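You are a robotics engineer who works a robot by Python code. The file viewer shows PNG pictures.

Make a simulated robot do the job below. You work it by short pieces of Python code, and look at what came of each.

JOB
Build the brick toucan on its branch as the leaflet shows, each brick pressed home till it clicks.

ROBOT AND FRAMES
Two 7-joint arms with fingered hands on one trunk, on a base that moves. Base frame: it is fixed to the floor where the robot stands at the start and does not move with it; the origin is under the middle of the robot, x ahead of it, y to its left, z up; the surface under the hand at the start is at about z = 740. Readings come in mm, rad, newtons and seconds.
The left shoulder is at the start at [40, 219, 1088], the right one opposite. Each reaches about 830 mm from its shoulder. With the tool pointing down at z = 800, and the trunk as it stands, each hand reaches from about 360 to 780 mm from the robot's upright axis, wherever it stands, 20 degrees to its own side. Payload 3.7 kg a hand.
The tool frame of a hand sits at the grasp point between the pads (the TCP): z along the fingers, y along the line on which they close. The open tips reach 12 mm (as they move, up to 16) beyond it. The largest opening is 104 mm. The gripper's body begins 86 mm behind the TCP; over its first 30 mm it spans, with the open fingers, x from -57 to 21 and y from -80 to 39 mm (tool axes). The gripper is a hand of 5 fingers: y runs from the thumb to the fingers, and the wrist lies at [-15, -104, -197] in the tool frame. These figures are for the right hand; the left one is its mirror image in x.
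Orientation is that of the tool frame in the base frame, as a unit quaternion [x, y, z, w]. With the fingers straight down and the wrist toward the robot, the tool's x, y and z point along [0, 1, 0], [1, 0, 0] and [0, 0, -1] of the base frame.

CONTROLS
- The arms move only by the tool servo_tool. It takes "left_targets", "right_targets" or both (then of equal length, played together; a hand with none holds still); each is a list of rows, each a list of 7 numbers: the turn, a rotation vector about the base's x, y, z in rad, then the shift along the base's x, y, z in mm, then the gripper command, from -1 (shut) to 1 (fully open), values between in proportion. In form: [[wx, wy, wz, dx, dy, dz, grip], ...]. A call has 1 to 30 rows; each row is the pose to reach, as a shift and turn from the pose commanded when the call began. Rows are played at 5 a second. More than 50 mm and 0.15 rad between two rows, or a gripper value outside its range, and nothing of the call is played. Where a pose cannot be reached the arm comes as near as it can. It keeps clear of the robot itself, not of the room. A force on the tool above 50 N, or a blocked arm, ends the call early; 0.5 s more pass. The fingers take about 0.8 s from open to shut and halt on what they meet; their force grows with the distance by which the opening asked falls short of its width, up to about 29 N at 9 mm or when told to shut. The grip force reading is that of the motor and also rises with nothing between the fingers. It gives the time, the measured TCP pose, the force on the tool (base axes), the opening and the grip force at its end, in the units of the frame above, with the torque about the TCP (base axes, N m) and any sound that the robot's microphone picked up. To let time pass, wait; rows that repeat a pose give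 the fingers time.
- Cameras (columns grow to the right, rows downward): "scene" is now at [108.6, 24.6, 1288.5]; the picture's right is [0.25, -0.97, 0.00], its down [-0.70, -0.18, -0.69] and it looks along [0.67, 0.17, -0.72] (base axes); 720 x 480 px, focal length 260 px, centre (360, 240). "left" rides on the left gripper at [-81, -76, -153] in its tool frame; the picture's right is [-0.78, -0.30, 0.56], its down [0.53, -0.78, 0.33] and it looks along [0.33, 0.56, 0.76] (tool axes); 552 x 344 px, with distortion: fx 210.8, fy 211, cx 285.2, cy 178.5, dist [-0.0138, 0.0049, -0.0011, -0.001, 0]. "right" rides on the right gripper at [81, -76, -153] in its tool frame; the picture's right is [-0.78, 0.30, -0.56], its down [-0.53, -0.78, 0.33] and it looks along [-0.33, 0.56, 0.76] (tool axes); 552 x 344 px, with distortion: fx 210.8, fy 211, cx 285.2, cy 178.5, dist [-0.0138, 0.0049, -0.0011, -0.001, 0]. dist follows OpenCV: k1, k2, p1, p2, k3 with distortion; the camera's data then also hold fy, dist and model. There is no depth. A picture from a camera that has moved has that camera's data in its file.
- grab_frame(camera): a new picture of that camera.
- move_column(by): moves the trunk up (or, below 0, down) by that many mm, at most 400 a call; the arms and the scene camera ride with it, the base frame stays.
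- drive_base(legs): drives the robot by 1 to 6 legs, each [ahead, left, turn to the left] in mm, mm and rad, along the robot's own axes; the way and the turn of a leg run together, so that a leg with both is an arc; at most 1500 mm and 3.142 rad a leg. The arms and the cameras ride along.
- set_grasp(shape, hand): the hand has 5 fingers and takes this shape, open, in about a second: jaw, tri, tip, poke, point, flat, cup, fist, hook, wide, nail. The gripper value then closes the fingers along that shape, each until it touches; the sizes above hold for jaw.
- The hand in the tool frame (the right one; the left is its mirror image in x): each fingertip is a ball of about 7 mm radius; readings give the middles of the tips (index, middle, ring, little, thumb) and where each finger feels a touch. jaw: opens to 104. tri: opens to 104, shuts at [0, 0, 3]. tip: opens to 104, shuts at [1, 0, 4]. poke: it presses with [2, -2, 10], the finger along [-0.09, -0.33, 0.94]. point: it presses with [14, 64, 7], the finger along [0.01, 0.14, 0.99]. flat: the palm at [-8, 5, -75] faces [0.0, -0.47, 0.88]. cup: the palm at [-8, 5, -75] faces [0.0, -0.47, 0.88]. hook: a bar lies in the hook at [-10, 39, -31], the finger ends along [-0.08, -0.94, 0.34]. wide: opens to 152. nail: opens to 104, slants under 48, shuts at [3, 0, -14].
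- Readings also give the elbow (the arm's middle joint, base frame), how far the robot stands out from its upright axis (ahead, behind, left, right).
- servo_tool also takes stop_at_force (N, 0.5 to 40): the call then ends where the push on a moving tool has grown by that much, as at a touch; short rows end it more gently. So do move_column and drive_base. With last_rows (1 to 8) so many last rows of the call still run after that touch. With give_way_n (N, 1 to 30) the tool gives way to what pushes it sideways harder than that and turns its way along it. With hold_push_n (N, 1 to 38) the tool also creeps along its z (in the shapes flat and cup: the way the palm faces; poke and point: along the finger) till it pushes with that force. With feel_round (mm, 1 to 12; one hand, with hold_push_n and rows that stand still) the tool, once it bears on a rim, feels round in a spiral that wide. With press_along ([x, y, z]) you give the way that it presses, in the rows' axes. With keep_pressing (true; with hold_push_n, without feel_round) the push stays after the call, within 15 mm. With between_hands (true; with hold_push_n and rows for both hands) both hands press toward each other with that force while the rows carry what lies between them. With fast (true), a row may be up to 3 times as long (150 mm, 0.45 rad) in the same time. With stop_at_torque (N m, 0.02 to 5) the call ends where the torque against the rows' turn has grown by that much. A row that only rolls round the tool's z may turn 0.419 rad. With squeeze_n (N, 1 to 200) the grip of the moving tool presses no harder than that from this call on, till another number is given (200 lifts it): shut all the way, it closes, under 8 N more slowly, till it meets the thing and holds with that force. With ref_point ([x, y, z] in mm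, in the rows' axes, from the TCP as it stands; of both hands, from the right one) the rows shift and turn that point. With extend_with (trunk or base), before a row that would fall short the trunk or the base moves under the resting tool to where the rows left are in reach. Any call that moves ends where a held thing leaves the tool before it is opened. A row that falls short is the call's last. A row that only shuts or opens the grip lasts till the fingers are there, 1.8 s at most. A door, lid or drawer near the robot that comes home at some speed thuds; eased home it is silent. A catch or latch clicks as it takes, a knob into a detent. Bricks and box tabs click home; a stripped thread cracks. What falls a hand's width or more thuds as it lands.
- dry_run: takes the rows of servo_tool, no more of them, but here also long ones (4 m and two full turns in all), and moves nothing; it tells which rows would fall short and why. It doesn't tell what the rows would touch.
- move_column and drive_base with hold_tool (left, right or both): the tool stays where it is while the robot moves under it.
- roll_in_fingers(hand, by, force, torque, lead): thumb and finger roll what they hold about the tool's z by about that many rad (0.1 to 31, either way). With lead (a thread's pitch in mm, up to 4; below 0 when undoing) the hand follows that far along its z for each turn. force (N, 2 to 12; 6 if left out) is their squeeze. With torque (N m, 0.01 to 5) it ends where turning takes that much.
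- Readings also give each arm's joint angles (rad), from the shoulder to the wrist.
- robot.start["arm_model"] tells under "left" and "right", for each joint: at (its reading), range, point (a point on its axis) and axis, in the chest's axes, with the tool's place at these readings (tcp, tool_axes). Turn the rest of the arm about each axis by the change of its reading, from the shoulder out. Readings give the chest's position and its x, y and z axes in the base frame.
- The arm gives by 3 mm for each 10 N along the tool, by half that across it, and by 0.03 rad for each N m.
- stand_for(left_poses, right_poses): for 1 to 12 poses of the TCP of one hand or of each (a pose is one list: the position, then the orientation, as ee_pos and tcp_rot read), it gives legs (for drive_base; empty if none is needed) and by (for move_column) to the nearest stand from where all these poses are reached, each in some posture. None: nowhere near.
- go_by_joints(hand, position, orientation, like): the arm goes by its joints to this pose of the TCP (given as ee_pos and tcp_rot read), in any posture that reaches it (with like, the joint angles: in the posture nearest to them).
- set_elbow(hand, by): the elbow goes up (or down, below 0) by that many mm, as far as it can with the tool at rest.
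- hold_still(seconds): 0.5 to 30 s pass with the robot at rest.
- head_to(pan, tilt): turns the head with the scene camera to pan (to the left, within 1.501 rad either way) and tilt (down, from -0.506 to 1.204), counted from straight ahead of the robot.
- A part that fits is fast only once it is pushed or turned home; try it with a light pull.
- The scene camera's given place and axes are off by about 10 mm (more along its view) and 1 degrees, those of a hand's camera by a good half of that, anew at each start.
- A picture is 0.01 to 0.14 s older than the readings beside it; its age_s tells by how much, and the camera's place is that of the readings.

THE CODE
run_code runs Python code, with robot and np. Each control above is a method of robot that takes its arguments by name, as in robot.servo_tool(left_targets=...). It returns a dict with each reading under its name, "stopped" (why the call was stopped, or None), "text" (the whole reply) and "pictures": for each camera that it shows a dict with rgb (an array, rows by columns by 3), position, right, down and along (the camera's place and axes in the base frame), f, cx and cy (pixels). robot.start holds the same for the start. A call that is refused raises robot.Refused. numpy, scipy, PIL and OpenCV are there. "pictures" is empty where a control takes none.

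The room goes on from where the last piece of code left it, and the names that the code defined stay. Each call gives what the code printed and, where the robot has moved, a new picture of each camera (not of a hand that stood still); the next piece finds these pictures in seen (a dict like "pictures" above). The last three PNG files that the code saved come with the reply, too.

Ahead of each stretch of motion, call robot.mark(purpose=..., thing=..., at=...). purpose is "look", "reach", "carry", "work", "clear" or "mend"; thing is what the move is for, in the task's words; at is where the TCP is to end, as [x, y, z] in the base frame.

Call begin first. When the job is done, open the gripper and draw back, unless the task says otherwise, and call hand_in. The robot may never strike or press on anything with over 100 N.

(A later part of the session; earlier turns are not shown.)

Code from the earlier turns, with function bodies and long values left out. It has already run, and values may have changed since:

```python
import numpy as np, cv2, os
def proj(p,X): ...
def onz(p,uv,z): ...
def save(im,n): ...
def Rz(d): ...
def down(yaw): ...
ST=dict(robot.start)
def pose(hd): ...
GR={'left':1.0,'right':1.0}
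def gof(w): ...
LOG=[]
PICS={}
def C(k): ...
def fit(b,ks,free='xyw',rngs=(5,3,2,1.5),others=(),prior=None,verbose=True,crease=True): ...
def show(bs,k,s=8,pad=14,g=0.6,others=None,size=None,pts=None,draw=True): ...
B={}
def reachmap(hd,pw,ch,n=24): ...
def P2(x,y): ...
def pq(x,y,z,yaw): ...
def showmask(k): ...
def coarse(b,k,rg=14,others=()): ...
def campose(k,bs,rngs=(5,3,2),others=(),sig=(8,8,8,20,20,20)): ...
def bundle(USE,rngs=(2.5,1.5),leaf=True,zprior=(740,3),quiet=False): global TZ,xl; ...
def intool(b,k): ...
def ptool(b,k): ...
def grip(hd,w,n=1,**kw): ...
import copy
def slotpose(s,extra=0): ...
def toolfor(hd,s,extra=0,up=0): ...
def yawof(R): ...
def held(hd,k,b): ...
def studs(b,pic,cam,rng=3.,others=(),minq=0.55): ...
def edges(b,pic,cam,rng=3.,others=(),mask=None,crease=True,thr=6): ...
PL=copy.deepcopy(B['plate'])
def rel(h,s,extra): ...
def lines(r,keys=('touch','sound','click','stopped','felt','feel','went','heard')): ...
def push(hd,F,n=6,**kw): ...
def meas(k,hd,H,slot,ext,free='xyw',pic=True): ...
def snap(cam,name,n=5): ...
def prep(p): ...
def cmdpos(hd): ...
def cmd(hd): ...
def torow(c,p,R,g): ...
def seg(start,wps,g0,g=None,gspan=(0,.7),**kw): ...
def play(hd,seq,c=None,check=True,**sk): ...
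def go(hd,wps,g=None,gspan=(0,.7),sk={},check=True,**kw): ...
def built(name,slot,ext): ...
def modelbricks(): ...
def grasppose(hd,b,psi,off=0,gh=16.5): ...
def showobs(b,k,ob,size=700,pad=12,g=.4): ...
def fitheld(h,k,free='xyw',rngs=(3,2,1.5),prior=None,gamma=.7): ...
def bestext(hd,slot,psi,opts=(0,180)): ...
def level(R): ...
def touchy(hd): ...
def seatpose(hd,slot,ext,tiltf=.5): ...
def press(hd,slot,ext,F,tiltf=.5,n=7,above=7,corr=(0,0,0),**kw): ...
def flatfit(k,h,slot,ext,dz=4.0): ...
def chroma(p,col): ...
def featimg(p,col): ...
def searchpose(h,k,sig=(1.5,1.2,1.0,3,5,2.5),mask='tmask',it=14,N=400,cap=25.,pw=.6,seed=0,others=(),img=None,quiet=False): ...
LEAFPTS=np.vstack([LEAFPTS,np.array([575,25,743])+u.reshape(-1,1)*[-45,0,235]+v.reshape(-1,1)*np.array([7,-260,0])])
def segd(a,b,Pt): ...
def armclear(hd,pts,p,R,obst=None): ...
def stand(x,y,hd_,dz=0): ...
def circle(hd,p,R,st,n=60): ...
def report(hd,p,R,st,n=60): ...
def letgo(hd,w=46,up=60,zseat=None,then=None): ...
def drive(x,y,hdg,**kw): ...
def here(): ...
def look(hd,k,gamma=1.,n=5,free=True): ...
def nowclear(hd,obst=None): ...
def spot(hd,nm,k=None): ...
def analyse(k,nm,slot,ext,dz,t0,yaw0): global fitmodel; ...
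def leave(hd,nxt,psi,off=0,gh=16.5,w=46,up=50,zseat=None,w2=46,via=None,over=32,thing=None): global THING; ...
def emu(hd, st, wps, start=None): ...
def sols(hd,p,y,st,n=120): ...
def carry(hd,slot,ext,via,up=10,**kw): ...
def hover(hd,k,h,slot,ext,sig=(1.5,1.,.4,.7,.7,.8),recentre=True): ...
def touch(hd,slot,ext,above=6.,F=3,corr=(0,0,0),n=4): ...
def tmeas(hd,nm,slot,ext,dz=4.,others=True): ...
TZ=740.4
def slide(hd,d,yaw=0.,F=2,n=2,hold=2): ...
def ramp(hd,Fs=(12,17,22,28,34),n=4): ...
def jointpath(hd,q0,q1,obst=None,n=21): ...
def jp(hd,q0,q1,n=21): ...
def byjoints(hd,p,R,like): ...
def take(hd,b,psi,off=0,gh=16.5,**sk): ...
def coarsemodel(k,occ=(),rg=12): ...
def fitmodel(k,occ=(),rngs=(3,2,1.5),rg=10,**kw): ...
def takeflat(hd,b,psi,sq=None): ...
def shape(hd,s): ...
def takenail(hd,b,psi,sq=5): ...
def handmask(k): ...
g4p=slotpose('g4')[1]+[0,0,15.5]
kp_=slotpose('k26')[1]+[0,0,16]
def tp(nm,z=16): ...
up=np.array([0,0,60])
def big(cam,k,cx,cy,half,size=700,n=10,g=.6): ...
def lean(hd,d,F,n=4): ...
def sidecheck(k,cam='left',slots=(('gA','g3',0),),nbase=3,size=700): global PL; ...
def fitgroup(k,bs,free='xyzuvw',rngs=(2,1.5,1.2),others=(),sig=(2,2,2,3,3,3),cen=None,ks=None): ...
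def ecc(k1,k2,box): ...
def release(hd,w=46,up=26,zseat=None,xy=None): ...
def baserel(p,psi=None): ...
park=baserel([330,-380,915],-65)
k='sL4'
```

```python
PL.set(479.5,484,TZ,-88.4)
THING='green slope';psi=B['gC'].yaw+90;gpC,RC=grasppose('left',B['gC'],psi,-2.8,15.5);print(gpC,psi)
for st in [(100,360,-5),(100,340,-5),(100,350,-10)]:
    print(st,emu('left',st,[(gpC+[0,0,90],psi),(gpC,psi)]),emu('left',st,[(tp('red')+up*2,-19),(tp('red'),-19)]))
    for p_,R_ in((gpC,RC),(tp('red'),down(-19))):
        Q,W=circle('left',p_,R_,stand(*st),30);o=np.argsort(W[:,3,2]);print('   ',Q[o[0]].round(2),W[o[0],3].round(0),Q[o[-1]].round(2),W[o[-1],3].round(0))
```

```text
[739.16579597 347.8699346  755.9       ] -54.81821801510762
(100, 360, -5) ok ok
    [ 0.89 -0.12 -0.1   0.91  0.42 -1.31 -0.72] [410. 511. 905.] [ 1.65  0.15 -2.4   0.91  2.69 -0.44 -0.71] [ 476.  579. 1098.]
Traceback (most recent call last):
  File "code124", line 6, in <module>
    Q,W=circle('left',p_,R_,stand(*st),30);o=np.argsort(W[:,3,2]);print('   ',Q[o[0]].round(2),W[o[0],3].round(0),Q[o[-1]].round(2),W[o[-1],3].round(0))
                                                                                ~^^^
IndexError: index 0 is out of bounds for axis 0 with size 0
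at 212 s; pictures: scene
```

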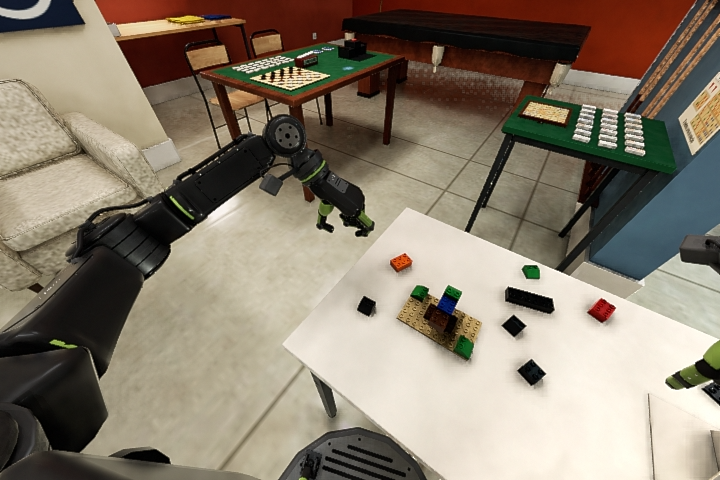

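```python
for st in [(100,320,-10),(95,290,-12),(90,270,-12),(90,290,-15)]:
    print(st)
    for nm,p_,y_ in(('gC',gpC,psi),('red',tp('red'),-19),('g4',g4p,-88),('k26',tp('k26'),15),('k26slot',kp_,2)):
        Q,W=circle('left',p_,down(y_),stand(*st),30)
        s=emu('left',st,[(p_+[0,0,70],y_),(p_,y_)])[:60]
        if len(Q): o=np.argsort(W[:,3,2]);print('   ',nm,s,Q[o[0]].round(2),W[o[0],3].round(0),Q[o[-1]].round(2),W[o[-1],3].round(0))
        else: print('   ',nm,s,'none')
```

```text
(100, 320, -10)
    gC ok [ 0.78  0.    0.01  1.11  0.45 -1.43 -0.75] [411. 488. 878.] [ 1.74  0.35 -2.51  1.11  2.82 -0.35 -0.84] [ 490.  570. 1124.]
    red ok [ 0.79 -0.19 -0.44  1.09 -0.02 -1.27  0.34] [395. 421. 884.] [ 1.75 -0.09 -2.53  1.09  1.47 -0.49  1.35] [ 477.  432. 1130.]
    g4 ok [ 0.13  0.58  0.12  2.24  1.34 -1.87 -0.72] [261. 691. 830.] [-0.64  2.42 -0.05  2.24 -2.8  -0.3  -2.18] [ 369.  706. 1267.]
    k26 ok [ 0.72  0.29 -0.84  1.68  0.11 -1.73  1.18] [399. 566. 865.] [ 1.78  0.28 -2.32  1.68  1.01 -1.09  2.12] [ 490.  545. 1140.]
    k26slot row 1, 2 (row 1: joint 4 at its end (1 is at the shoulder);  none
(95, 290, -12)
    gC ok [ 0.8  -0.1   0.38  1.16  0.2  -1.53 -0.98] [408. 420. 881.] [ 1.76 -0.23  2.53  1.16 -1.4  -0.9  -1.88] [ 469.  371. 1131.]
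    red ok [ 0.78 -0.01 -0.53  1.21  0.13 -1.3   0.4 ] [407. 432. 876.] [ 1.63  0.18 -2.19  1.21  1.13 -0.7   1.3 ] [ 496.  470. 1098.]
    g4 ok [ 0.07  1.5  -0.3   2.21  1.84 -0.94 -0.84] [ 265.  799. 1062.] [-0.6   2.53 -0.28  2.21 -2.43 -0.47 -2.59] [ 374.  644. 1290.]
    k26 ok [ 0.43  0.   -0.3   1.75 -0.31 -1.67  0.67] [324. 459. 808.] [ 1.87  0.34 -2.46  1.75  0.99 -1.    2.19] [ 487.  524. 1163.]
    k26slot row 1, 2 (row 1: joint 4 at its end (1 is at the shoulder);  none
(90, 270, -12)
    gC ok [ 0.79  0.35 -0.33  1.14  0.87 -1.3  -0.61] [418. 529. 893.] [ 1.75 -0.18  2.53  1.14 -1.43 -0.92 -1.89] [ 470.  365. 1129.]
    red ok [ 0.71 -0.11 -0.29  1.25 -0.02 -1.32  0.2 ] [380. 388. 863.] [ 1.61  0.25 -2.13  1.25  1.09 -0.71  1.27] [ 492.  471. 1092.]
    g4 ok [ 0.06  0.58  0.35  2.17  1.4  -1.97 -0.86] [244. 645. 830.] [-0.53  2.37 -0.28  2.17 -2.82 -0.45 -2.27] [ 347.  668. 1273.]
    k26 ok [ 0.41  0.   -0.23  1.77 -0.31 -1.65  0.6 ] [315. 441. 806.] [ 1.9   0.36 -2.53  1.77  0.98 -0.95  2.2 ] [ 479.  512. 1171.]
    k26slot row 1, 2 (row 1: joint 4 at its end (1 is at the shoulder);  none
(90, 290, -15)
    gC ok [ 0.73  0.18  0.02  1.2   0.58 -1.45 -0.73] [414. 489. 869.] [ 1.71  0.59 -2.38  1.2   2.5  -0.37 -0.68] [ 488.  580. 1114.]
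    red ok [ 0.83  0.15 -0.69  1.26  0.28 -1.29  0.55] [429. 459. 888.] [ 1.79  0.11 -2.52  1.26  1.27 -0.5   1.48] [ 492.  431. 1143.]
    g4 ok [ 0.01  0.56  0.39  2.23  1.38 -1.96 -0.81] [251. 654. 825.] [-0.52  2.42 -0.34  2.23 -2.59 -0.42 -2.46] [ 368.  662. 1283.]
    k26 ok [ 0.39 -0.07 -0.15  1.78 -0.4  -1.64  0.55] [311. 429. 804.] [ 1.83  0.45 -2.41  1.78  0.95 -1.07  2.16] [ 493.  537. 1151.]
    k26slot row 1, 2 (row 1: joint 4 at its end (1 is at the shoulder);  none
at 212 s; pictures: scene
```

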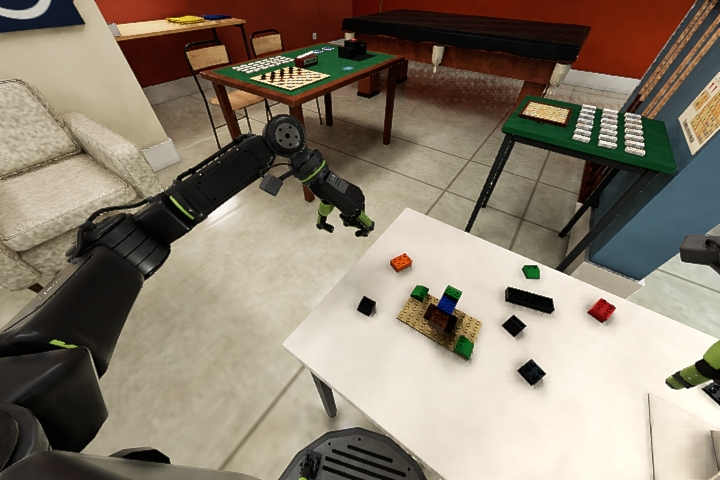

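```python
robot.mark(purpose='reach',thing=THING,at=gpC.tolist())
drive(88,300,-11,hold_tool='right');nowclear('right');nowclear('left')
```

```text
base 91.2 297.9 -11.1 stopped None
left t 217.5 p [597.7 357.  876.8] rpy [ -0.1  -0.2 -99.4] F [-0.2, 0.8, 0.3] T [0.0, 0.0, 0.03] w 43.8 gf 0.2 stopped None
right t 217.5 p [505.2 180.9 917.2] rpy [ -0.    0.3 -43.1] F [0.1, -0.6, 0.2] T [0.0, 0.0, -0.01] w 46.0 gf 0.0 stopped None
elbow [357.9, -31.1, 1216.1] {'up': 218, 'fore': 153, 'wrist': 109, 'hand': 24, 'cam': 165} [ 2.011  0.237 -1.911  1.993 -1.766  1.606 -0.867]
elbow [434.3, 657.1, 987.0] {'up': 461, 'fore': 311, 'wrist': 269, 'hand': 209, 'cam': 317} [ 1.114  0.712 -0.908  1.567  1.691 -1.459 -0.812]
at 218 s; pictures: scene, right, left
```

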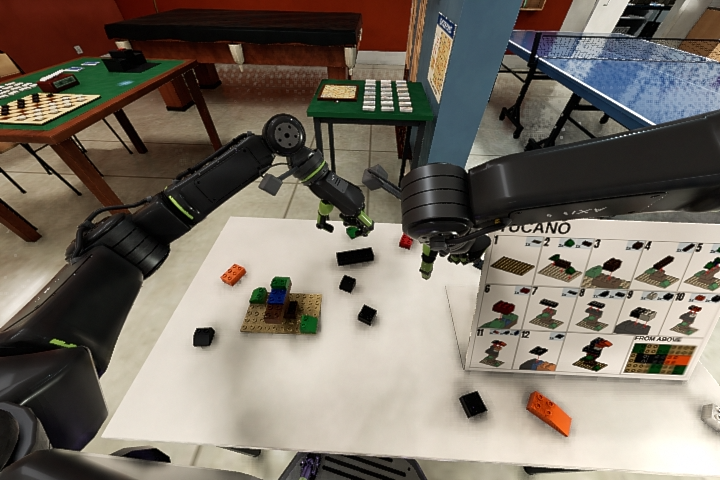

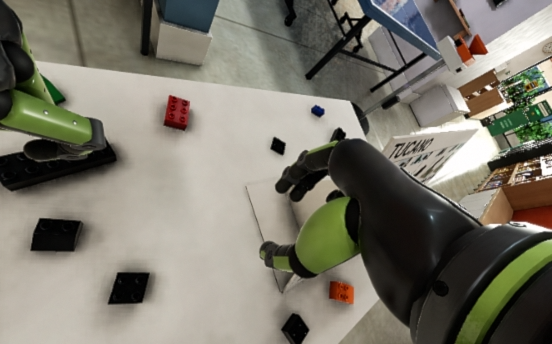

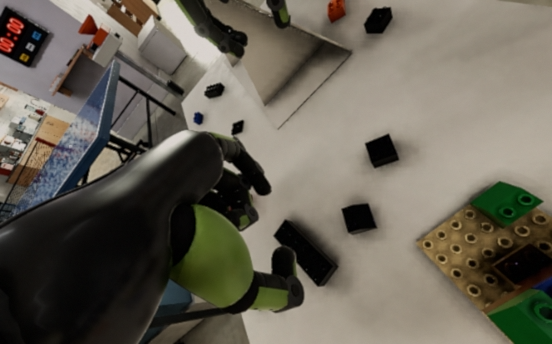

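```python
look('right','bkR',n=12);look('left','bkL',n=12)
outs=[]
for nm in('k24','blue12','kp','gC','red'):
    row=[]
    for k in('bkR','bkL'):
        b=copy.deepcopy(B[nm]);q=proj(C(k),b.t)
        if not(0<q[0]<552 and 0<q[1]<344) or PICS[k]['mask'][int(q[1]),int(q[0])]: row.append(np.zeros((300,300,3),np.uint8));continue
        sh=coarse(b,k,7);b.t[:2]=onz(C(k),proj(C(k),b.t+[0,0,b.h/2])+sh,TZ+b.h/2)[:2]
        try: ob=fit(b,[k],rngs=(3,2,1.5))
        except Exception as e: print(nm,k,e)
        row.append(show([b],k,size=300,pad=6))
    print('   was',B[nm].t.round(1),B[nm].yaw);outs.append(np.vstack(row))
save(np.hstack(outs),'a.png')
```

```text
read-cmd [1.9 1.9 1.2] [0.17 0.2  0.5 ]
read-cmd [ 1.3  3.  -0.3] [-0.15  0.08  0.42]
k24 [ 653.1 -205.1  740.4] rpy [  0.   0. 129.] n 125 med 0.08 bias -0.35 sd [0.3  0.63 0.73]
   was [ 654.9 -190.1  740.4] 130.22109061520723
blue12 [ 737.6 -158.2  740.4] rpy [ 0.   0.  48.2] n 111 med 0.19 bias -0.34 sd [0.47 0.65 3.87]
blue12 [ 738.1 -164.2  740.4] rpy [ 0.   0.  27.8] n 96 med 0.12 bias -0.47 sd [0.59 1.33 2.76]
   was [ 740.3 -158.2  740.4] 45.933557080228226
kp [646.1   9.6 740.4] rpy [  0.    0.  144.1] n 127 med 0.21 bias -0.48 sd [0.24 0.25 1.06]
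kp [646.5   5.  740.4] rpy [  0.    0.  141.9] n 100 med 0.18 bias -0.54 sd [0.3  0.4  1.79]
   was [649.4  10.2 740.4] 145.7988615007472
gC [730.6 344.6 740.4] rpy [   0.     0.  -147.5] n 76 med 0.16 bias 0.03 sd [0.3  0.26 0.81]
   was [735.9 347.6 740.4] -144.81821801510762
red [713.  196.4 740.4] rpy [  0.    0.  -18.6] n 188 med 0.08 bias -0.3 sd [0.17 0.1  0.26]
   was [713.8 198.  740.4] -18.797983341844592
at 218 s; pictures: scene, a.png
```

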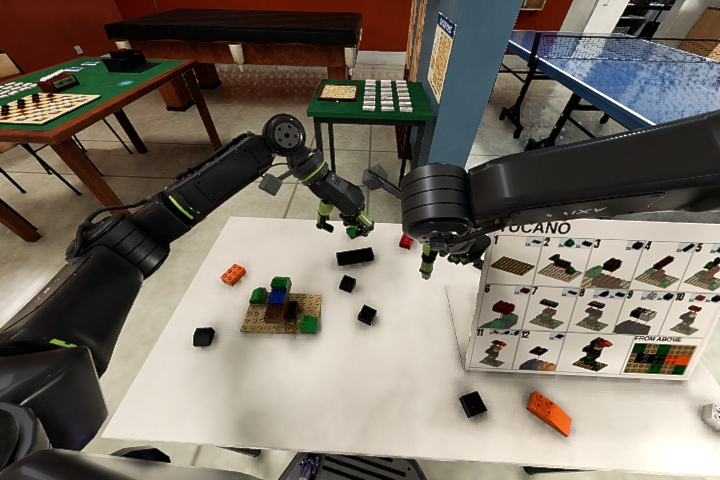

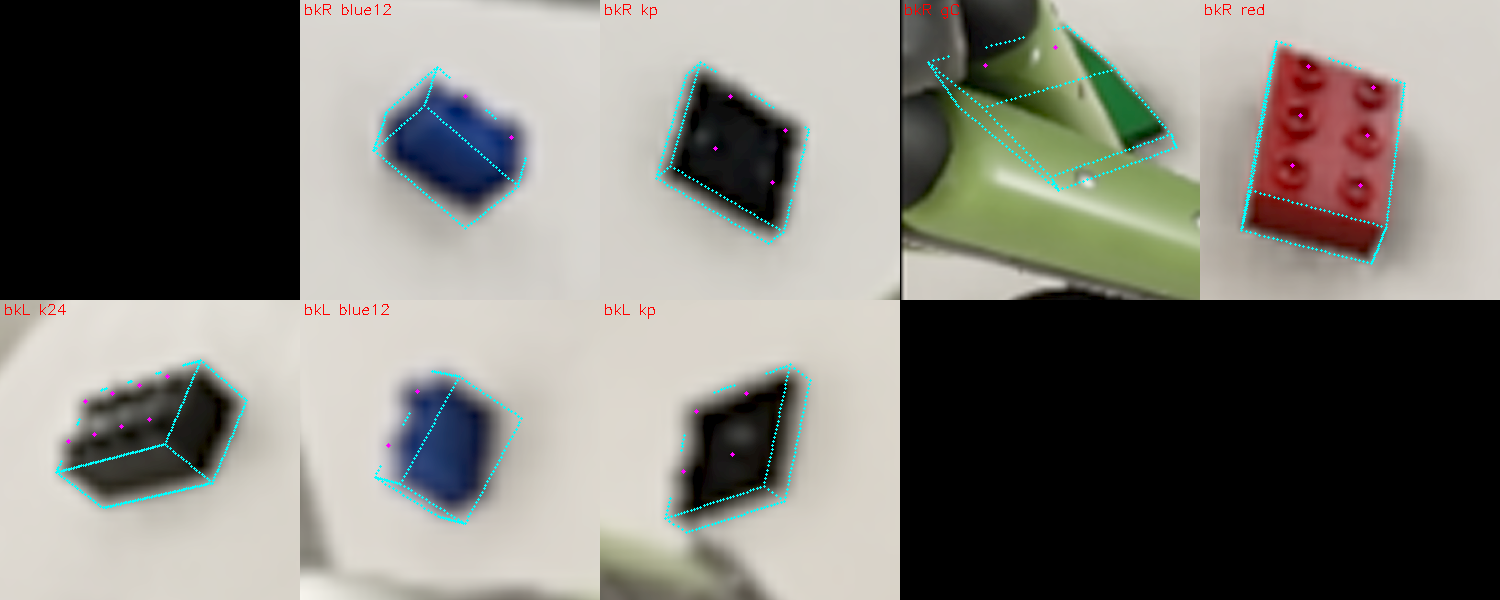

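```python
B['k24'].t[:2]=[653,-197];B['blue12'].set(738,-159,TZ,47);B['kp'].set(646.5,8,TZ,144)
k24g=B['k24'].t+[0,0,16];b12g=B['blue12'].t+[0,0,16]
for st in [(100,20,30),(100,20,15),(100,-20,20),(100,60,10),(100,0,0),(100,60,0),(100,100,0),(110,-40,30),(110,60,20)]:
    print(st);report('right',k24g,down(-140),stand(*st));report('right',b12g,down(-133),stand(*st))
```

```text
(100, 20, 30)
    937:f-53 997:f-49 1058:f-22 1104:f15 1158:h25  q4 1.37
    948:u-57 989:f-49 1065:u-4 1098:f26  q4 0.82
(100, 20, 15)
    1027:f-51 1099:f4  q4 1.04
   none
(100, -20, 20)
    1049:f-29 1110:f5 1129:f21  q4 1.13
   none
(100, 60, 10)
    950:f-50 1025:f-49 1044:f-43 1097:f-2  q4 0.93
   none
(100, 0, 0)
    1017:f-49 1042:f-36  q4 0.34
   none
(100, 60, 0)
    986:f-50 1054:f-32  q4 0.5
   none
(100, 100, 0)
    971:f-52 987:f-48 1055:f-31  q4 0.53
   none
(110, -40, 30)
    1023:f-45 1030:f-39 1080:f6 1149:h25  q4 1.38
    992:f-50 1042:u-25 1097:f24  q4 0.8
(110, 60, 20)
    924:f-52 982:f-51 1042:f-41 1099:f5 1143:h25  q4 1.25
    963:f-51 1006:f-50 1050:f-20 1074:f2  q4 0.6
at 218 s; pictures: none, as the robot has not moved
```

```python
for st in [(100,100,-60),(110,60,-60),(110,0,-60),(110,-60,-60),(110,-150,-60),(110,-250,-60),(110,60,-80),(110,-60,-80),(110,-200,-80),(110,-150,-45),(110,-300,-45)]:
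    print('L',st);report('left',k24g,down(-140),stand(*st));report('left',b12g,down(-133),stand(*st));report('left',b12g,down(-43),stand(*st))
for st in [(110,0,45),(110,-40,45),(110,-100,45),(110,-40,60),(110,-120,60),(110,-200,60),(110,-100,80),(110,-250,80)]:
    print('R',st);report('right',k24g,down(-140),stand(*st));report('right',b12g,down(-133),stand(*st))
```

```text
L (100, 100, -60)
    948:u-50 1012:u-35 1064:u1 1117:f20  q4 1.0
    952:u-57 998:u-56 1045:u-14 1075:u7  q4 0.62
    936:u25 980:u28 1075:u40 1111:c42 1131:c42 1197:c42  q4 1.56
L (110, 60, -60)
    946:u-50 999:f-50 1068:u5  q4 1.21
    949:u-59 1002:u-41 1050:u-7 1095:u26  q4 0.89
    933:u14 987:u17 1075:u33 1092:u39 1145:c42 1214:c42  q4 1.7
L (110, 0, -60)
    928:u-57 992:u-54 1054:u-5 1156:h30 1182:h30  q4 1.38
    946:u-57 1004:f-49 1041:u-15  q4 1.06
    941:u-1 991:u3 1060:u17 1102:u36 1143:f4 1198:c42  q4 1.81
L (110, -60, -60)
    973:u-59 1018:u-35 1067:u3 1202:h30  q4 1.51
    958:u-57 984:u-57 1050:u-9 1104:u31 1148:u67  q4 1.17
    926:f-51 1010:u-5 1063:u10 1099:u31 1165:f26 1195:f40 1235:c42  q4 1.89
L (110, -150, -60)
    1055:u-9 1086:u17 1203:h30  q4 1.62
    1024:u-39 1052:u-10 1090:u21 1169:u78  q4 1.24
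    956:f-38 1021:f-41 1113:f23 1140:f41 1212:c42 1237:c42  q4 1.94
L (110, -250, -60)
    972:u-52 1023:u-21 1046:u-10 1081:u14 1148:h30 1213:h30  q4 1.63
    966:u-58 995:u-60 1051:u-16 1121:u47 1160:u72  q4 1.2
    928:f-52 989:f-51 1142:c42 1196:f42 1233:c42  q4 1.88
L (110, 60, -80)
    1018:f-52 1060:f-31 1089:u21 1131:h30 1194:h30  q4 1.48
    1040:u-14 1089:u20 1158:u67  q4 1.18
    954:f-44 974:f-43 1052:u10 1123:c42 1133:c42 1199:c42 1234:c42  q4 1.89
L (110, -60, -80)
    945:u-57 999:u-55 1208:h30  q4 1.66
    969:u-57 1002:u-51 1045:u-14 1091:u22 1146:u63 1177:u79  q4 1.31
    958:f-23 979:f-23 1154:c42 1183:c42 1240:c42  q4 1.99
L (110, -200, -80)
    942:u-56 987:f-51 1060:f-11 1093:u24 1124:h30 1218:h30  q4 1.68
    947:u-59 990:u-57 1120:u46 1139:u59  q4 1.24
    951:f-50 1117:f-2 1152:c42 1195:f39  q4 1.9
L (110, -150, -45)
    960:u-57 1017:u-44 1062:u-3 1076:u9 1124:h30 1191:h30  q4 1.44
    974:u-59 987:u-58 1093:u23  q4 1.03
    998:f-26 1041:f-20 1101:f20 1150:c42 1200:c42  q4 1.82
L (110, -300, -45)
    1025:f-30 1053:f-20 1095:f25 1202:h30  q4 1.51
    951:u-56 1005:u-56 1056:u-12 1085:u15  q4 1.02
    930:f-50 999:f-46 1034:f-44 1083:f-22 1140:f12 1198:f39  q4 1.78
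R (110, 0, 45)
    967:f-51 996:f-51 1062:f-11 1096:f17 1143:h25 1197:h25  q4 1.62
    957:u-57 998:u-57 1044:u-21 1098:u28 1149:u70  q4 1.21
R (110, -40, 45)
    952:f-51 1022:f-36 1051:f-14 1096:f25 1156:h25 1204:h25  q4 1.61
    956:u-59 984:u-53 1067:u-2 1104:u32 1142:u66  q4 1.17
R (110, -100, 45)
    946:f-51 1016:u-23 1057:u-2 1090:f-5 1149:h25  q4 1.56
    945:u-56 1064:f-7 1099:u28  q4 1.07
R (110, -40, 60)
    967:u-57 1033:f-35 1103:h25 1157:h25 1205:h25  q4 1.74
    957:u-56 1074:u7 1084:u16 1154:u70 1187:u89  q4 1.37
R (110, -120, 60)
    932:f-52 1008:f-52 1044:f-35 1090:u21 1149:h25 1203:h25  q4 1.71
    971:u-56 985:u-52 1051:u-10 1105:u32 1139:u56 1178:u85  q4 1.29
R (110, -200, 60)
    935:f-51 1005:u-12 1044:u0 1094:f-6 1158:h25 1207:h25  q4 1.61
    952:u-53 1024:u-30 1045:u-13 1110:u36 1139:u63  q4 1.13
R (110, -100, 80)
    958:u-57 1020:u-45 1065:u-1 1108:h25 1148:h25 1205:h25 1228:h25  q4 1.8
    933:u-60 1041:u-20 1121:u45 1152:u65 1180:u81  q4 1.45
R (110, -250, 80)
    945:f-51 988:f-50 1048:u-1 1099:h25 1195:h25  q4 1.71
    952:u-56 990:f-50 1068:u5 1086:u18 1150:u70  q4 1.27
at 218 s; pictures: none, as the robot has not moved
```

```python
TST=(105,-20,55)
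def fromstand(st,p,psi):
    q=Rz(-st[2])@(np.array(p,float)-[st[0],st[1],0]);return baserel(q,psi-st[2])
pk=fromstand(TST,[660,-190,1065],-140);print(pk[0],yawof(pk[1]))
wps=[(np.array([455,195,975.]),down(-50)),(np.array([385,90,1040.]),down(-85)),(np.array([300,-130,1065.]),down(-145)),(pk[0],pk[1])]
c=cmd('right');seq=seg(c,wps,GR['right'],vmax=42,acc=12,blend=50);print(len(seq))
mins=[]
for p_,R_,g_ in seq[::2]:
    T=lambda v:p_+R_@np.array(v,float)
    mins.append(round(min(segd(T([5,10,-75]),T([-40,10,-75]),LEAFPTS)-30,segd(T([0,40,-30]),T([0,25,0]),LEAFPTS)-18,segd(T([0,-45,-70]),T([0,-30,0]),LEAFPTS)-18)))
print(mins)
idx=sorted(set(np.linspace(0,len(seq)-1,min(30,len(seq))).round().astype(int)))
print(robot.dry_run(right_targets=[torow(c,*seq[i]) for i in idx])['text'][:400])
```

```text
[ 161.05196921 -278.3340691  1065.        ] [  0.     0.   153.94]
28
[26, 38, 65, 101, 138, 154, 169, 185, 202, 225, 251, 278, 306, 323]
right hand would fall short: row 16, 17, 18, 19, 20, 21, 22, 23, 24, 25, 26, 27, 28 (row 16: joint 3, 6 at its end (1 is at the shoulder); short by 3.0 mm and 0.017 rad; another posture of the arm reaches the last pose; with extend_with the robot looks for a place from which the rows are in reach)
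right fingertips at the last pose, as now bent (base frame): [[130.0, -274.0, 1061.0], [138.0, -258.0
at 218 s; pictures: scene
```

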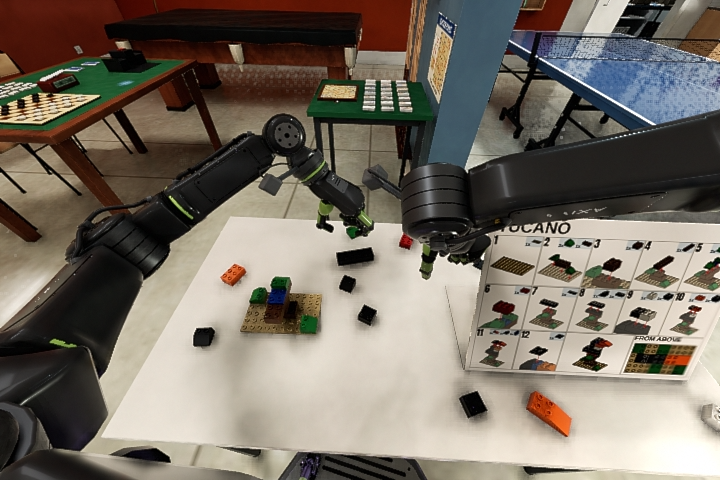

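```python
for z in(1065,950,850,757):
    Q,W=circle('right',np.array([653,-197,z]),down(-140),stand(*TST),60);print(z,len(Q))
    if len(Q):
        o=np.argsort(W[:,3,2])
        for i in o[np.unique(np.linspace(0,len(o)-1,5).astype(int))]: print('    ',Q[i].round(2),W[i,3].round(0))
```

```text
1065 20
     [ 1.59  0.28  0.99  1.62  0.81  1.97 -2.  ] [ 566.   72. 1104.]
     [ 1.7   0.22  1.1   1.62  0.73  1.87 -1.89] [ 552.   84. 1137.]
     [ 0.17  2.44 -0.59  1.62 -0.8   1.95 -0.16] [ 471. -256. 1322.]
     [ 0.09  2.53 -0.65  1.62 -0.73  1.87 -0.25] [ 464. -230. 1340.]
     [ 2.91  0.33  2.21  1.62 -0.4   1.63 -0.63] [ 451. -116. 1372.]
950 22
     [ 1.26  0.24  1.14  1.76  1.1   1.97 -1.94] [ 552.   71. 1003.]
     [ 1.45  0.17  1.28  1.76  0.98  1.78 -1.83] [ 545.   96. 1055.]
     [ 0.48  2.04 -0.71  1.76 -1.1   1.97  0.15] [ 519. -319. 1211.]
     [-0.17  2.52 -0.78  1.76 -0.63  1.44 -0.29] [ 503. -181. 1331.]
     [ 2.87  0.55  2.31  1.76 -0.53  1.38 -0.38] [ 502. -149. 1338.]
850 29
     [ 1.02  0.18  1.28  1.77  1.37  1.97 -1.79] [522.  61. 931.]
     [ 1.25  0.13  1.46  1.77  1.2   1.72 -1.71] [529.  94. 992.]
     [ 1.15  1.81 -1.38  1.77 -1.37  1.97  0.24] [ 537. -335. 1114.]
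     [-0.01  2.09 -0.71  1.77 -1.01  1.49  0.05] [ 549. -263. 1234.]
     [ 2.57  0.63  2.35  1.77 -0.42  1.09 -0.41] [ 556. -110. 1288.]
757 27
     [ 0.8   0.13  1.36  1.69  1.65  1.97 -1.59] [488.  38. 875.]
     [ 1.08  0.1   1.59  1.69  1.41  1.67 -1.57] [510.  82. 940.]
     [ 1.12  1.7  -1.63  1.69 -1.42  1.69  0.21] [ 556. -313. 1097.]
     [ 1.87  0.4   2.25  1.69  0.45  0.94 -1.03] [ 581.   33. 1161.]
     [ 2.3   0.78  2.53  1.69 -0.44  0.94 -0.34] [ 598. -107. 1219.]
at 218 s; pictures: none, as the robot has not moved
```

```python
def dry(hd,wps,**kw):
    c=cmd(hd);d=robot.dry_run(**{hd+'_targets':[torow(c,p,R,GR[hd]) for p,R in wps]});return d
for psi0 in(-50,-70,-90):
    pk=fromstand(TST,[650,-170,1060],psi0)
    mid=[(np.array([455,195,975.]),down(-50)),(np.array([410,60,1030.]),down(-70)),(np.array([330,-130,1050.]),down((-70+psi0-66)/2)),pk]
    dn=[fromstand(TST,[670,-185,950],(psi0*2-140)/3),fromstand(TST,[665,-195,860],-130),fromstand(TST,[653,-197,790],-140),fromstand(TST,[653,-197,757],-140)]
    d=dry('right',mid+dn);print(psi0,pk[0].round(),d['text'][:700]);print(d.keys())
```

```text
-50 [ 175. -261. 1060.] right hand would fall short: row 4, 5, 6, 7, 8 (row 4: joint 1, 6 at its end (1 is at the shoulder); short by 194.0 mm and 0.367 rad; another posture of the arm reaches the last pose; with extend_with the robot looks for a place from which the rows are in reach)
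right fingertips at the last pose, as now bent (base frame): [[121.0, -270.0, 753.0], [129.0, -254.0, 753.0], [169.0, -256.0, 812.0], [174.0, -246.0, 819.0], [180.0, -289.0, 754.0]]
dict_keys(['stopped', 'text', 'right hand would fall short', 'right fingertips at the last pose, as now bent (base frame)', 'pictures'])
-70 [ 175. -261. 1060.] right hand would fall short: row 4, 5, 6, 7, 8 (row 4: joint 1, 3, 6 at its end (1 is at the shoulder); short by 192.0 mm and 0.541 rad; another posture of the arm reaches the last pose; with extend_with the robot looks for a place from which the rows are in reach)
right fingertips at the last pose, as now bent (base frame): [[121.0, -270.0, 753.0], [129.0, -254.0, 753.0], [169.0, -256.0, 812.0], [174.0, -246.0, 819.0], [180.0, -289.0, 754.0]]
dict_keys(['stopped', 'text', 'right hand would fall short', 'right fingertips at the last pose, as now bent (base frame)', 'pictures'])
-90 [ 175. -261. 1060.] right hand would fall short: row 4, 5, 6, 7, 8 (row 4: joint 3, 6 at its end (1 is at the shoulder); short by 198.0 mm and 0.733 rad; another posture of the arm reaches the last pose; with extend_with the robot looks for a place from which the rows are in reach)
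right fingertips at the last pose, as now bent (base frame): [[121.0, -270.0, 753.0], [129.0, -254.0, 753.0], [169.0, -256.0, 812.0], [174.0, -246.0, 819.0], [180.0, -289.0, 754.0]]
dict_keys(['stopped', 'text', 'right hand would fall short', 'right fingertips at the last pose, as now bent (base frame)', 'pictures'])
at 218 s; pictures: scene
```

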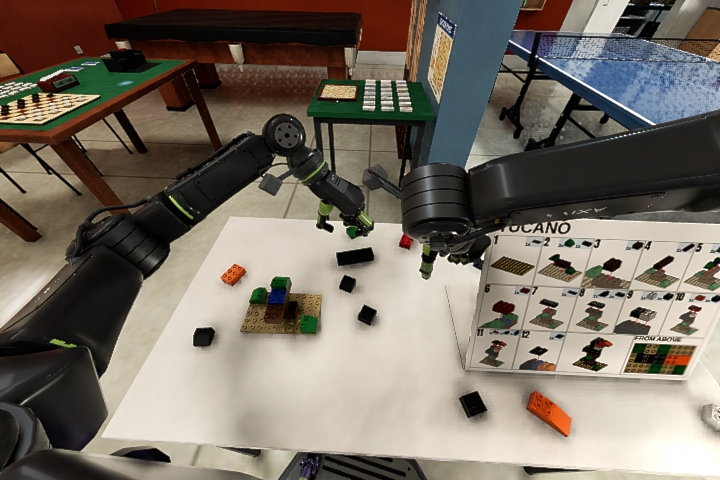

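```python
for st in [(105,20,25),(105,20,30),(105,0,35),(105,30,35),(105,50,40)]:
  for psi0 in(-30,-60):
    pk=fromstand(st,[650,-170,1055],psi0)
    mid=[(np.array([455,195,975.]),down(-50)),(np.array([430,60,1030.]),down(-55)),((np.array([430,60,1050.])+pk[0])/2,down((-55+psi0-st[2]-11)/2)),pk]
    dn=[fromstand(st,[675,-185,950],(psi0*2-140)/3),fromstand(st,[670,-195,860],-125),fromstand(st,[653,-197,790],-140),fromstand(st,[653,-197,757],-140)]
    d=dry('right',mid+dn);print(st,psi0,pk[0].round(),d['text'].split('\n')[0][:200])
  Q,W=circle('right',k24g,down(-140),stand(*st),100);m=Q[:,2]<0;Q,W=Q[m],W[m];o=np.argsort(W[:,3,2])
  for i in o[np.unique(np.linspace(0,len(o)-1,4).astype(int))]:
      c=armclear('right',W[i],k24g,down(-140));print('    ',Q[i].round(2),W[i,3].round(0),c)
```

```text
(105, 20, 25) -30 [ 420. -176. 1055.] every row is in reach
(105, 20, 25) -60 [ 420. -176. 1055.] every row is in reach
     [ 1.26  0.95 -1.52  1.3  -1.63  1.97  0.1 ] [ 511. -307. 1027.] {'up': np.float64(-13.758064710803012), 'fore': np.float64(-50.000623886113424), 'wrist': np.float64(97.88420463486301), 'hand': np.float64(25.497956540412538), 'cam': np.float64(157.34867721484738)}
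     [ 1.26  0.95 -1.52  1.3  -1.63  1.97  0.1 ] [ 511. -307. 1027.] {'up': np.float64(-13.758064710803104), 'fore': np.float64(-50.00062388611329), 'wrist': np.float64(97.88420463486321), 'hand': np.float64(25.497956540412538), 'cam': np.float64(157.34867721484738)}
     [ 1.63  0.89 -2.15  1.3  -1.32  1.72  0.08] [ 527. -288. 1090.] {'up': np.float64(25.029883553181037), 'fore': np.float64(3.119752215713092), 'wrist': np.float64(97.88420463486327), 'hand': np.float64(25.497956540412538), 'cam': np.float64(157.34867721484738)}
     [ 1.82  0.77 -2.53  1.3  -1.1   1.54  0.01] [ 535. -259. 1129.] {'up': np.float64(60.61642720389321), 'fore': np.float64(32.29096523510211), 'wrist': np.float64(97.8842046348631), 'hand': np.float64(25.497956540412538), 'cam': np.float64(157.34867721484738)}
(105, 20, 30) -30 [ 377. -203. 1055.] every row is in reach
(105, 20, 30) -60 [ 377. -203. 1055.] every row is in reach
     [ 1.17  1.1  -1.43  1.39 -1.63  1.97  0.13] [ 517. -313. 1027.] {'up': np.float64(-18.0801741456334), 'fore': np.float64(-48.945317253320596), 'wrist': np.float64(97.88420463486315), 'hand': np.float64(25.497956540412538), 'cam': np.float64(157.34867721484738)}
     [ 1.46  1.09 -1.86  1.39 -1.47  1.82  0.13] [ 527. -306. 1064.] {'up': np.float64(1.372062880247313), 'fore': np.float64(-16.481189968481218), 'wrist': np.float64(97.88420463486304), 'hand': np.float64(25.497956540412538), 'cam': np.float64(157.34867721484738)}
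     [ 1.78  0.99 -2.38  1.39 -1.25  1.62  0.09] [ 539. -282. 1112.] {'up': np.float64(43.45020146790998), 'fore': np.float64(22.20662712072688), 'wrist': np.float64(97.88420463486304), 'hand': np.float64(25.497956540412538), 'cam': np.float64(157.34867721484738)}
     [ 1.86  0.94 -2.53  1.39 -1.17  1.56  0.06] [ 542. -270. 1127.] {'up': np.float64(58.18678233414168), 'fore': np.float64(33.65861039884214), 'wrist': np.float64(97.88420463486304), 'hand': np.float64(25.497956540412538), 'cam': np.float64(157.34867721484738)}
(105, 0, 35) -30 [ 347. -212. 1055.] every row is in reach
(105, 0, 35) -60 [ 347. -212. 1055.] right hand would fall short: row 4, 5 (row 4: joint 3, 6 at its end (1 is at the shoulder); short by 13.0 mm and 0.035 rad; another posture of the arm reaches the last pose; with extend_with the robot
     [ 1.06  1.19 -1.32  1.47 -1.62  1.97  0.19] [ 528. -325. 1026.] {'up': np.float64(-27.388766208673054), 'fore': np.float64(-46.223919092960024), 'wrist': np.float64(97.88420463486301), 'hand': np.float64(25.497956540412538), 'cam': np.float64(157.34867721484738)}
     [ 1.3   1.2  -1.65  1.47 -1.52  1.87  0.19] [ 535. -321. 1051.] {'up': np.float64(-14.040421390455286), 'fore': np.float64(-24.62838984099581), 'wrist': np.float64(97.88420463486312), 'hand': np.float64(25.497956540412538), 'cam': np.float64(157.34867721484738)}
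     [ 1.67  1.15 -2.17  1.47 -1.35  1.71  0.17] [ 545. -307. 1091.] {'up': np.float64(21.55272442998836), 'fore': np.float64(10.09683696801946), 'wrist': np.float64(97.88420463486315), 'hand': np.float64(25.497956540412538), 'cam': np.float64(157.34867721484738)}
     [-1.07  2.53 -0.07  1.47 -0.62  1.18 -0.18] [ 564. -174. 1193.] {'up': np.float64(110.90091879220878), 'fore': np.float64(75.57591158950089), 'wrist': np.float64(97.88420463486304), 'hand': np.float64(25.497956540412538), 'cam': np.float64(157.34867721484738)}
(105, 30, 35) -30 [ 325. -233. 1055.] right hand would fall short: row 4, 5, 6 (row 4: joint 1, 6 at its end (1 is at the shoulder); short by 40.0 mm and 0.052 rad; another posture of the arm reaches the last pose; with extend_with the ro
(105, 30, 35) -60 [ 325. -233. 1055.] right hand would fall short: row 4, 5, 6 (row 4: joint 1, 3, 6 at its end (1 is at the shoulder); short by 49.0 mm and 0.14 rad; another posture of the arm reaches the last pose; with extend_with the 
     [ 0.98  1.25 -1.23  1.47 -1.65  1.97  0.13] [ 516. -312. 1028.] {'up': np.float64(-17.39240219557275), 'fore': np.float64(-48.7201605247485), 'wrist': np.float64(97.88420463486321), 'hand': np.float64(25.497956540412538), 'cam': np.float64(157.34867721484738)}
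     [ 1.36  1.26 -1.74  1.47 -1.52  1.84  0.13] [ 526. -307. 1061.] {'up': np.float64(-1.4363365631385605), 'fore': np.float64(-19.964554536643696), 'wrist': np.float64(97.88420463486315), 'hand': np.float64(25.497956540412538), 'cam': np.float64(157.34867721484738)}
     [ 1.86  1.16 -2.44  1.47 -1.3   1.63  0.1 ] [ 540. -284. 1112.] {'up': np.float64(43.06339887626605), 'fore': np.float64(22.326133153375878), 'wrist': np.float64(97.88420463486304), 'hand': np.float64(25.497956540412538), 'cam': np.float64(157.34867721484738)}
     [-1.06  2.53 -0.18  1.47 -0.58  1.13 -0.26] [ 562. -147. 1197.] {'up': np.float64(113.84109098964771), 'fore': np.float64(76.13892841382554), 'wrist': np.float64(97.88420463486304), 'hand': np.float64(25.497956540412538), 'cam': np.float64(157.34867721484738)}
(105, 50, 40) -30 [ 263. -264. 1055.] right hand would fall short: row 4, 5, 6, 7, 8 (row 4: joint 1, 6 at its end (1 is at the shoulder); short by 139.0 mm and 0.175 rad; another posture of the arm reaches the last pose; with extend_with
(105, 50, 40) -60 [ 263. -264. 1055.] right hand would fall short: row 4, 5, 6, 7, 8 (row 4: joint 1, 6 at its end (1 is at the shoulder); short by 140.0 mm and 0.367 rad; another posture of the arm reaches the last pose; with extend_with
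     [ 0.4   1.38 -0.65  1.54 -1.69  1.97  0.09] [ 509. -304. 1029.] {'up': np.float64(-10.874436584976316), 'fore': np.float64(-49.650974456676195), 'wrist': np.float64(97.88420463487549), 'hand': np.float64(25.497956540412538), 'cam': np.float64(157.34867721484738)}
     [ 1.33  1.44 -1.74  1.54 -1.53  1.8   0.09] [ 522. -296. 1070.] {'up': np.float64(8.958881020976719), 'fore': np.float64(-14.20711202319329), 'wrist': np.float64(97.88420463486327), 'hand': np.float64(25.497956540412538), 'cam': np.float64(157.34867721484738)}
     [ 1.99  1.38 -2.53  1.54 -1.41  1.68  0.08] [ 532. -284. 1102.] {'up': np.float64(34.939990786816836), 'fore': np.float64(11.94230069620032), 'wrist': np.float64(97.88420463486315), 'hand': np.float64(25.497956540412538), 'cam': np.float64(157.34867721484738)}
     [-1.02  2.53 -0.43  1.54 -0.41  1.01 -0.43] [ 573.  -94. 1204.] {'up': np.float64(114.83094280996977), 'fore': np.float64(82.67859200592514), 'wrist': np.float64(97.88420463486304), 'hand': np.float64(25.497956540412538), 'cam': np.float64(157.34867721484738)}
at 218 s; pictures: scene
```

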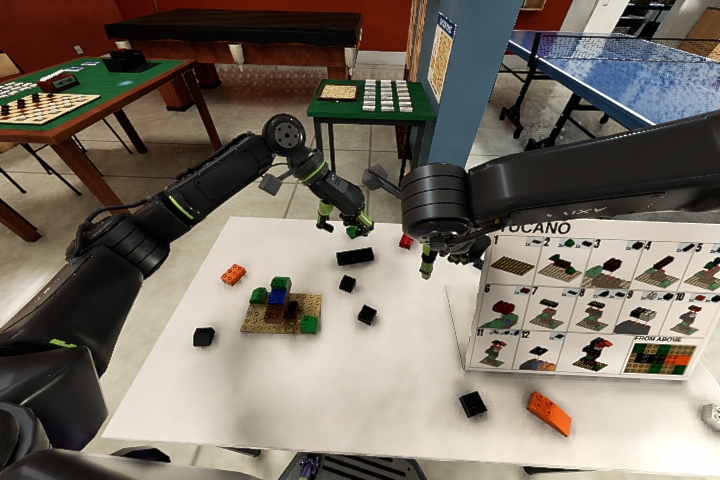

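```python
def fam(hd,p,R,st,dz=0,n=120):
    ch,Rb=stand(*st);Q,W=circle(hd,p,R,(ch+[0,0,dz],Rb),n);m=(Q[:,2]<0)&(Q[:,0]>0.5) if hd=='right' else np.ones(len(Q),bool);Q,W=Q[m],W[m]
    if not len(Q): return 'none'
    o=np.argsort(W[:,3,2]);out=[]
    for i in o[np.unique(np.linspace(0,len(o)-1,5).astype(int))]:
        c=armclear(hd,W[i],p,R);out.append('%d:%d(q3 %.1f q6 %.2f)'%(W[i,3,2],min(c['up'],c['fore']),Q[i,2],Q[i,5]))
    return ' '.join(out)+' q4 %.2f'%Q[0,3]
for st in [(110,20,25),(110,0,30),(110,-40,30),(110,-20,35),(110,-60,40)]:
    for dz in(60,100,146):
        print(st,dz,'k24',fam('right',k24g,down(-140),st,dz));print('          b12',fam('right',b12g,down(-133),st,dz));print('          b12/-43',fam('right',b12g,down(-43),st,dz))
```

```text
(110, 20, 25) 60 k24 1031:-50(q3 -1.2 q6 1.97) 1031:-50(q3 -1.2 q6 1.97) 1092:3(q3 -1.9 q6 1.72) 1151:49(q3 -2.5 q6 1.45) 1153:51(q3 -2.5 q6 1.43) q4 1.22
          b12 1027:-42(q3 -1.1 q6 1.94) 1050:-18(q3 -1.5 q6 1.84) 1066:-2(q3 -1.9 q6 1.76) 1081:11(q3 -2.2 q6 1.69) 1094:24(q3 -2.5 q6 1.61) q4 0.53
          b12/-43 967:-52(q3 -0.7 q6 1.60) 967:-52(q3 -0.7 q6 1.60) 1060:-39(q3 -1.5 q6 1.42) 1167:22(q3 -2.5 q6 1.06) 1167:22(q3 -2.5 q6 1.06) q4 1.57
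(110, 20, 25) 100 k24 1034:-52(q3 -1.0 q6 1.97) 1061:-28(q3 -1.3 q6 1.86) 1109:13(q3 -1.8 q6 1.65) 1146:43(q3 -2.3 q6 1.48) 1165:58(q3 -2.5 q6 1.37) q4 1.11
          b12 1064:-6(q3 -2.5 q6 1.67) 1065:-7(q3 -1.9 q6 1.70) 1067:-7(q3 -1.6 q6 1.72) 1068:-2(q3 -2.3 q6 1.67) 1069:-1(q3 -2.5 q6 1.65) q4 0.11
          b12/-43 1004:-46(q3 -0.8 q6 1.49) 1004:-46(q3 -0.8 q6 1.49) 1111:-3(q3 -1.8 q6 1.27) 1182:27(q3 -2.5 q6 1.00) 1182:27(q3 -2.5 q6 1.00) q4 1.48
(110, 20, 25) 146 k24 1035:-49(q3 -0.7 q6 1.97) 1038:-51(q3 -0.8 q6 1.96) 1085:-13(q3 -1.3 q6 1.77) 1152:46(q3 -2.2 q6 1.44) 1173:62(q3 -2.5 q6 1.32) q4 0.94
          b12 none
          b12/-43 1045:-45(q3 -0.9 q6 1.37) 1079:-31(q3 -1.3 q6 1.31) 1127:0(q3 -1.8 q6 1.19) 1159:16(q3 -2.1 q6 1.09) 1195:29(q3 -2.5 q6 0.92) q4 1.34
(110, 0, 30) 60 k24 1030:-46(q3 -1.1 q6 1.97) 1030:-46(q3 -1.1 q6 1.97) 1113:25(q3 -2.1 q6 1.63) 1156:57(q3 -2.5 q6 1.42) 1156:58(q3 -2.5 q6 1.42) q4 1.30
          b12 1025:-42(q3 -1.1 q6 1.97) 1039:-30(q3 -1.3 q6 1.91) 1056:-13(q3 -1.6 q6 1.84) 1083:15(q3 -2.0 q6 1.71) 1113:44(q3 -2.5 q6 1.56) q4 0.71
          b12/-43 1043:-48(q3 -1.3 q6 1.50) 1130:15(q3 -2.2 q6 1.25) 1165:27(q3 -2.5 q6 1.11) 1166:27(q3 -2.5 q6 1.11) 1166:27(q3 -2.5 q6 1.11) q4 1.63
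(110, 0, 30) 100 k24 1034:-49(q3 -1.0 q6 1.97) 1035:-48(q3 -1.0 q6 1.96) 1100:10(q3 -1.7 q6 1.69) 1133:38(q3 -2.1 q6 1.54) 1170:67(q3 -2.5 q6 1.35) q4 1.20
          b12 1024:-47(q3 -0.4 q6 1.96) 1042:-28(q3 -0.9 q6 1.90) 1054:-15(q3 -1.2 q6 1.85) 1070:0(q3 -1.5 q6 1.77) 1109:39(q3 -2.5 q6 1.56) q4 0.51
          b12/-43 1049:-48(q3 -1.1 q6 1.45) 1063:-38(q3 -1.3 q6 1.43) 1111:1(q3 -1.8 q6 1.30) 1181:31(q3 -2.5 q6 1.05) 1183:32(q3 -2.5 q6 1.04) q4 1.54
(110, 0, 30) 146 k24 1036:-53(q3 -0.7 q6 1.97) 1037:-54(q3 -0.7 q6 1.96) 1108:11(q3 -1.5 q6 1.67) 1157:53(q3 -2.2 q6 1.43) 1181:71(q3 -2.5 q6 1.29) q4 1.04
          b12 none
          b12/-43 1046:-42(q3 -0.9 q6 1.41) 1046:-42(q3 -0.9 q6 1.41) 1055:-45(q3 -1.0 q6 1.39) 1155:20(q3 -2.0 q6 1.14) 1198:35(q3 -2.5 q6 0.96) q4 1.41
(110, -40, 30) 60 k24 1029:-45(q3 -1.2 q6 1.97) 1050:-25(q3 -1.4 q6 1.88) 1092:13(q3 -1.9 q6 1.71) 1122:37(q3 -2.2 q6 1.58) 1156:61(q3 -2.5 q6 1.42) q4 1.26
          b12 1027:-42(q3 -1.1 q6 1.97) 1029:-39(q3 -1.2 q6 1.96) 1068:0(q3 -1.8 q6 1.78) 1088:19(q3 -2.2 q6 1.68) 1102:33(q3 -2.5 q6 1.60) q4 0.61
          b12/-43 965:-52(q3 -0.7 q6 1.68) 965:-52(q3 -0.7 q6 1.68) 1035:-48(q3 -1.3 q6 1.55) 1164:31(q3 -2.5 q6 1.14) 1169:32(q3 -2.5 q6 1.12) q4 1.59
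(110, -40, 30) 100 k24 1033:-46(q3 -1.0 q6 1.97) 1036:-43(q3 -1.1 q6 1.95) 1059:-21(q3 -1.3 q6 1.86) 1111:25(q3 -1.9 q6 1.64) 1168:68(q3 -2.5 q6 1.36) q4 1.16
          b12 1047:-25(q3 -0.7 q6 1.88) 1060:-10(q3 -1.2 q6 1.82) 1072:3(q3 -1.7 q6 1.74) 1086:16(q3 -2.3 q6 1.65) 1089:20(q3 -2.5 q6 1.62) q4 0.33
          b12/-43 1001:-51(q3 -0.8 q6 1.58) 1001:-51(q3 -0.8 q6 1.58) 1001:-51(q3 -0.8 q6 1.58) 1086:-12(q3 -1.6 q6 1.40) 1183:34(q3 -2.5 q6 1.06) q4 1.50
(110, -40, 30) 146 k24 1041:-47(q3 -0.8 q6 1.95) 1048:-41(q3 -0.9 q6 1.92) 1076:-14(q3 -1.2 q6 1.81) 1120:26(q3 -1.8 q6 1.61) 1171:68(q3 -2.4 q6 1.34) q4 1.00
          b12 none
          b12/-43 1042:-46(q3 -1.0 q6 1.45) 1057:-44(q3 -1.1 q6 1.43) 1078:-27(q3 -1.3 q6 1.39) 1186:34(q3 -2.4 q6 1.03) 1196:36(q3 -2.5 q6 0.98) q4 1.37
(110, -20, 35) 60 k24 1029:-45(q3 -1.0 q6 1.97) 1029:-45(q3 -1.0 q6 1.97) 1086:7(q3 -1.7 q6 1.74) 1155:62(q3 -2.5 q6 1.43) 1158:64(q3 -2.5 q6 1.41) q4 1.37
          b12 1028:-40(q3 -1.1 q6 1.97) 1029:-39(q3 -1.2 q6 1.96) 1081:15(q3 -1.9 q6 1.74) 1124:57(q3 -2.5 q6 1.53) 1125:58(q3 -2.5 q6 1.52) q4 0.84
          b12/-43 1082:-12(q3 -1.6 q6 1.43) 1109:8(q3 -1.9 q6 1.35) 1156:30(q3 -2.5 q6 1.19) 1164:32(q3 -2.5 q6 1.16) 1164:32(q3 -2.5 q6 1.16) q4 1.68
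(110, -20, 35) 100 k24 1033:-46(q3 -0.8 q6 1.97) 1033:-46(q3 -0.8 q6 1.97) 1101:17(q3 -1.6 q6 1.68) 1131:41(q3 -2.0 q6 1.55) 1174:75(q3 -2.5 q6 1.33) q4 1.27
          b12 1031:-37(q3 -0.8 q6 1.96) 1041:-28(q3 -1.0 q6 1.92) 1080:12(q3 -1.6 q6 1.75) 1100:32(q3 -1.9 q6 1.65) 1129:62(q3 -2.5 q6 1.49) q4 0.68
          b12/-43 1068:-29(q3 -1.2 q6 1.45) 1112:6(q3 -1.7 q6 1.33) 1122:14(q3 -1.8 q6 1.31) 1128:18(q3 -1.9 q6 1.29) 1181:36(q3 -2.5 q6 1.09) q4 1.59
(110, -20, 35) 146 k24 1039:-48(q3 -0.6 q6 1.96) 1045:-43(q3 -0.7 q6 1.94) 1083:-7(q3 -1.1 q6 1.78) 1151:53(q3 -2.0 q6 1.46) 1187:79(q3 -2.5 q6 1.26) q4 1.13
          b12 1067:-10(q3 -0.4 q6 1.80) 1077:2(q3 -0.9 q6 1.75) 1093:21(q3 -1.6 q6 1.67) 1109:39(q3 -2.3 q6 1.55) 1111:42(q3 -2.5 q6 1.52) q4 0.33
          b12/-43 1173:32(q3 -2.2 q6 1.12) 1192:37(q3 -2.4 q6 1.03) 1200:39(q3 -2.5 q6 0.99) 1200:39(q3 -2.5 q6 0.99) 1200:39(q3 -2.5 q6 0.99) q4 1.46
(110, -60, 40) 60 k24 1026:-41(q3 -0.9 q6 1.97) 1041:-27(q3 -1.1 q6 1.91) 1081:11(q3 -1.6 q6 1.75) 1147:64(q3 -2.4 q6 1.46) 1159:72(q3 -2.5 q6 1.40) q4 1.42
          b12 1030:-33(q3 -1.1 q6 1.97) 1048:-14(q3 -1.4 q6 1.90) 1091:27(q3 -1.9 q6 1.71) 1114:48(q3 -2.3 q6 1.60) 1130:64(q3 -2.5 q6 1.51) q4 0.90
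          b12/-43 1031:-45(q3 -1.0 q6 1.60) 1131:30(q3 -2.2 q6 1.33) 1163:38(q3 -2.5 q6 1.20) 1163:38(q3 -2.5 q6 1.20) 1163:38(q3 -2.5 q6 1.20) q4 1.71
(110, -60, 40) 100 k24 1031:-42(q3 -0.8 q6 1.97) 1031:-42(q3 -0.8 q6 1.97) 1037:-37(q3 -0.8 q6 1.94) 1081:6(q3 -1.3 q6 1.76) 1176:82(q3 -2.5 q6 1.32) q4 1.32
          b12 1031:-37(q3 -0.8 q6 1.97) 1059:-7(q3 -1.2 q6 1.86) 1113:49(q3 -2.1 q6 1.61) 1135:70(q3 -2.5 q6 1.48) 1136:72(q3 -2.5 q6 1.47) q4 0.75
          b12/-43 1058:-28(q3 -1.1 q6 1.52) 1101:7(q3 -1.6 q6 1.41) 1134:29(q3 -2.0 q6 1.31) 1183:42(q3 -2.5 q6 1.12) 1183:42(q3 -2.5 q6 1.12) q4 1.62
(110, -60, 40) 146 k24 1052:-31(q3 -0.7 q6 1.90) 1089:5(q3 -1.1 q6 1.75) 1182:83(q3 -2.4 q6 1.29) 1190:86(q3 -2.5 q6 1.24) 1190:86(q3 -2.5 q6 1.24) q4 1.18
          b12 1051:-20(q3 -0.4 q6 1.88) 1076:6(q3 -1.0 q6 1.78) 1120:53(q3 -2.2 q6 1.54) 1127:60(q3 -2.4 q6 1.49) 1129:62(q3 -2.5 q6 1.48) q4 0.48
          b12/-43 1082:-18(q3 -1.1 q6 1.42) 1116:11(q3 -1.5 q6 1.34) 1179:40(q3 -2.3 q6 1.13) 1193:43(q3 -2.4 q6 1.07) 1201:44(q3 -2.5 q6 1.02) q4 1.49
at 218 s; pictures: none, as the robot has not moved
```

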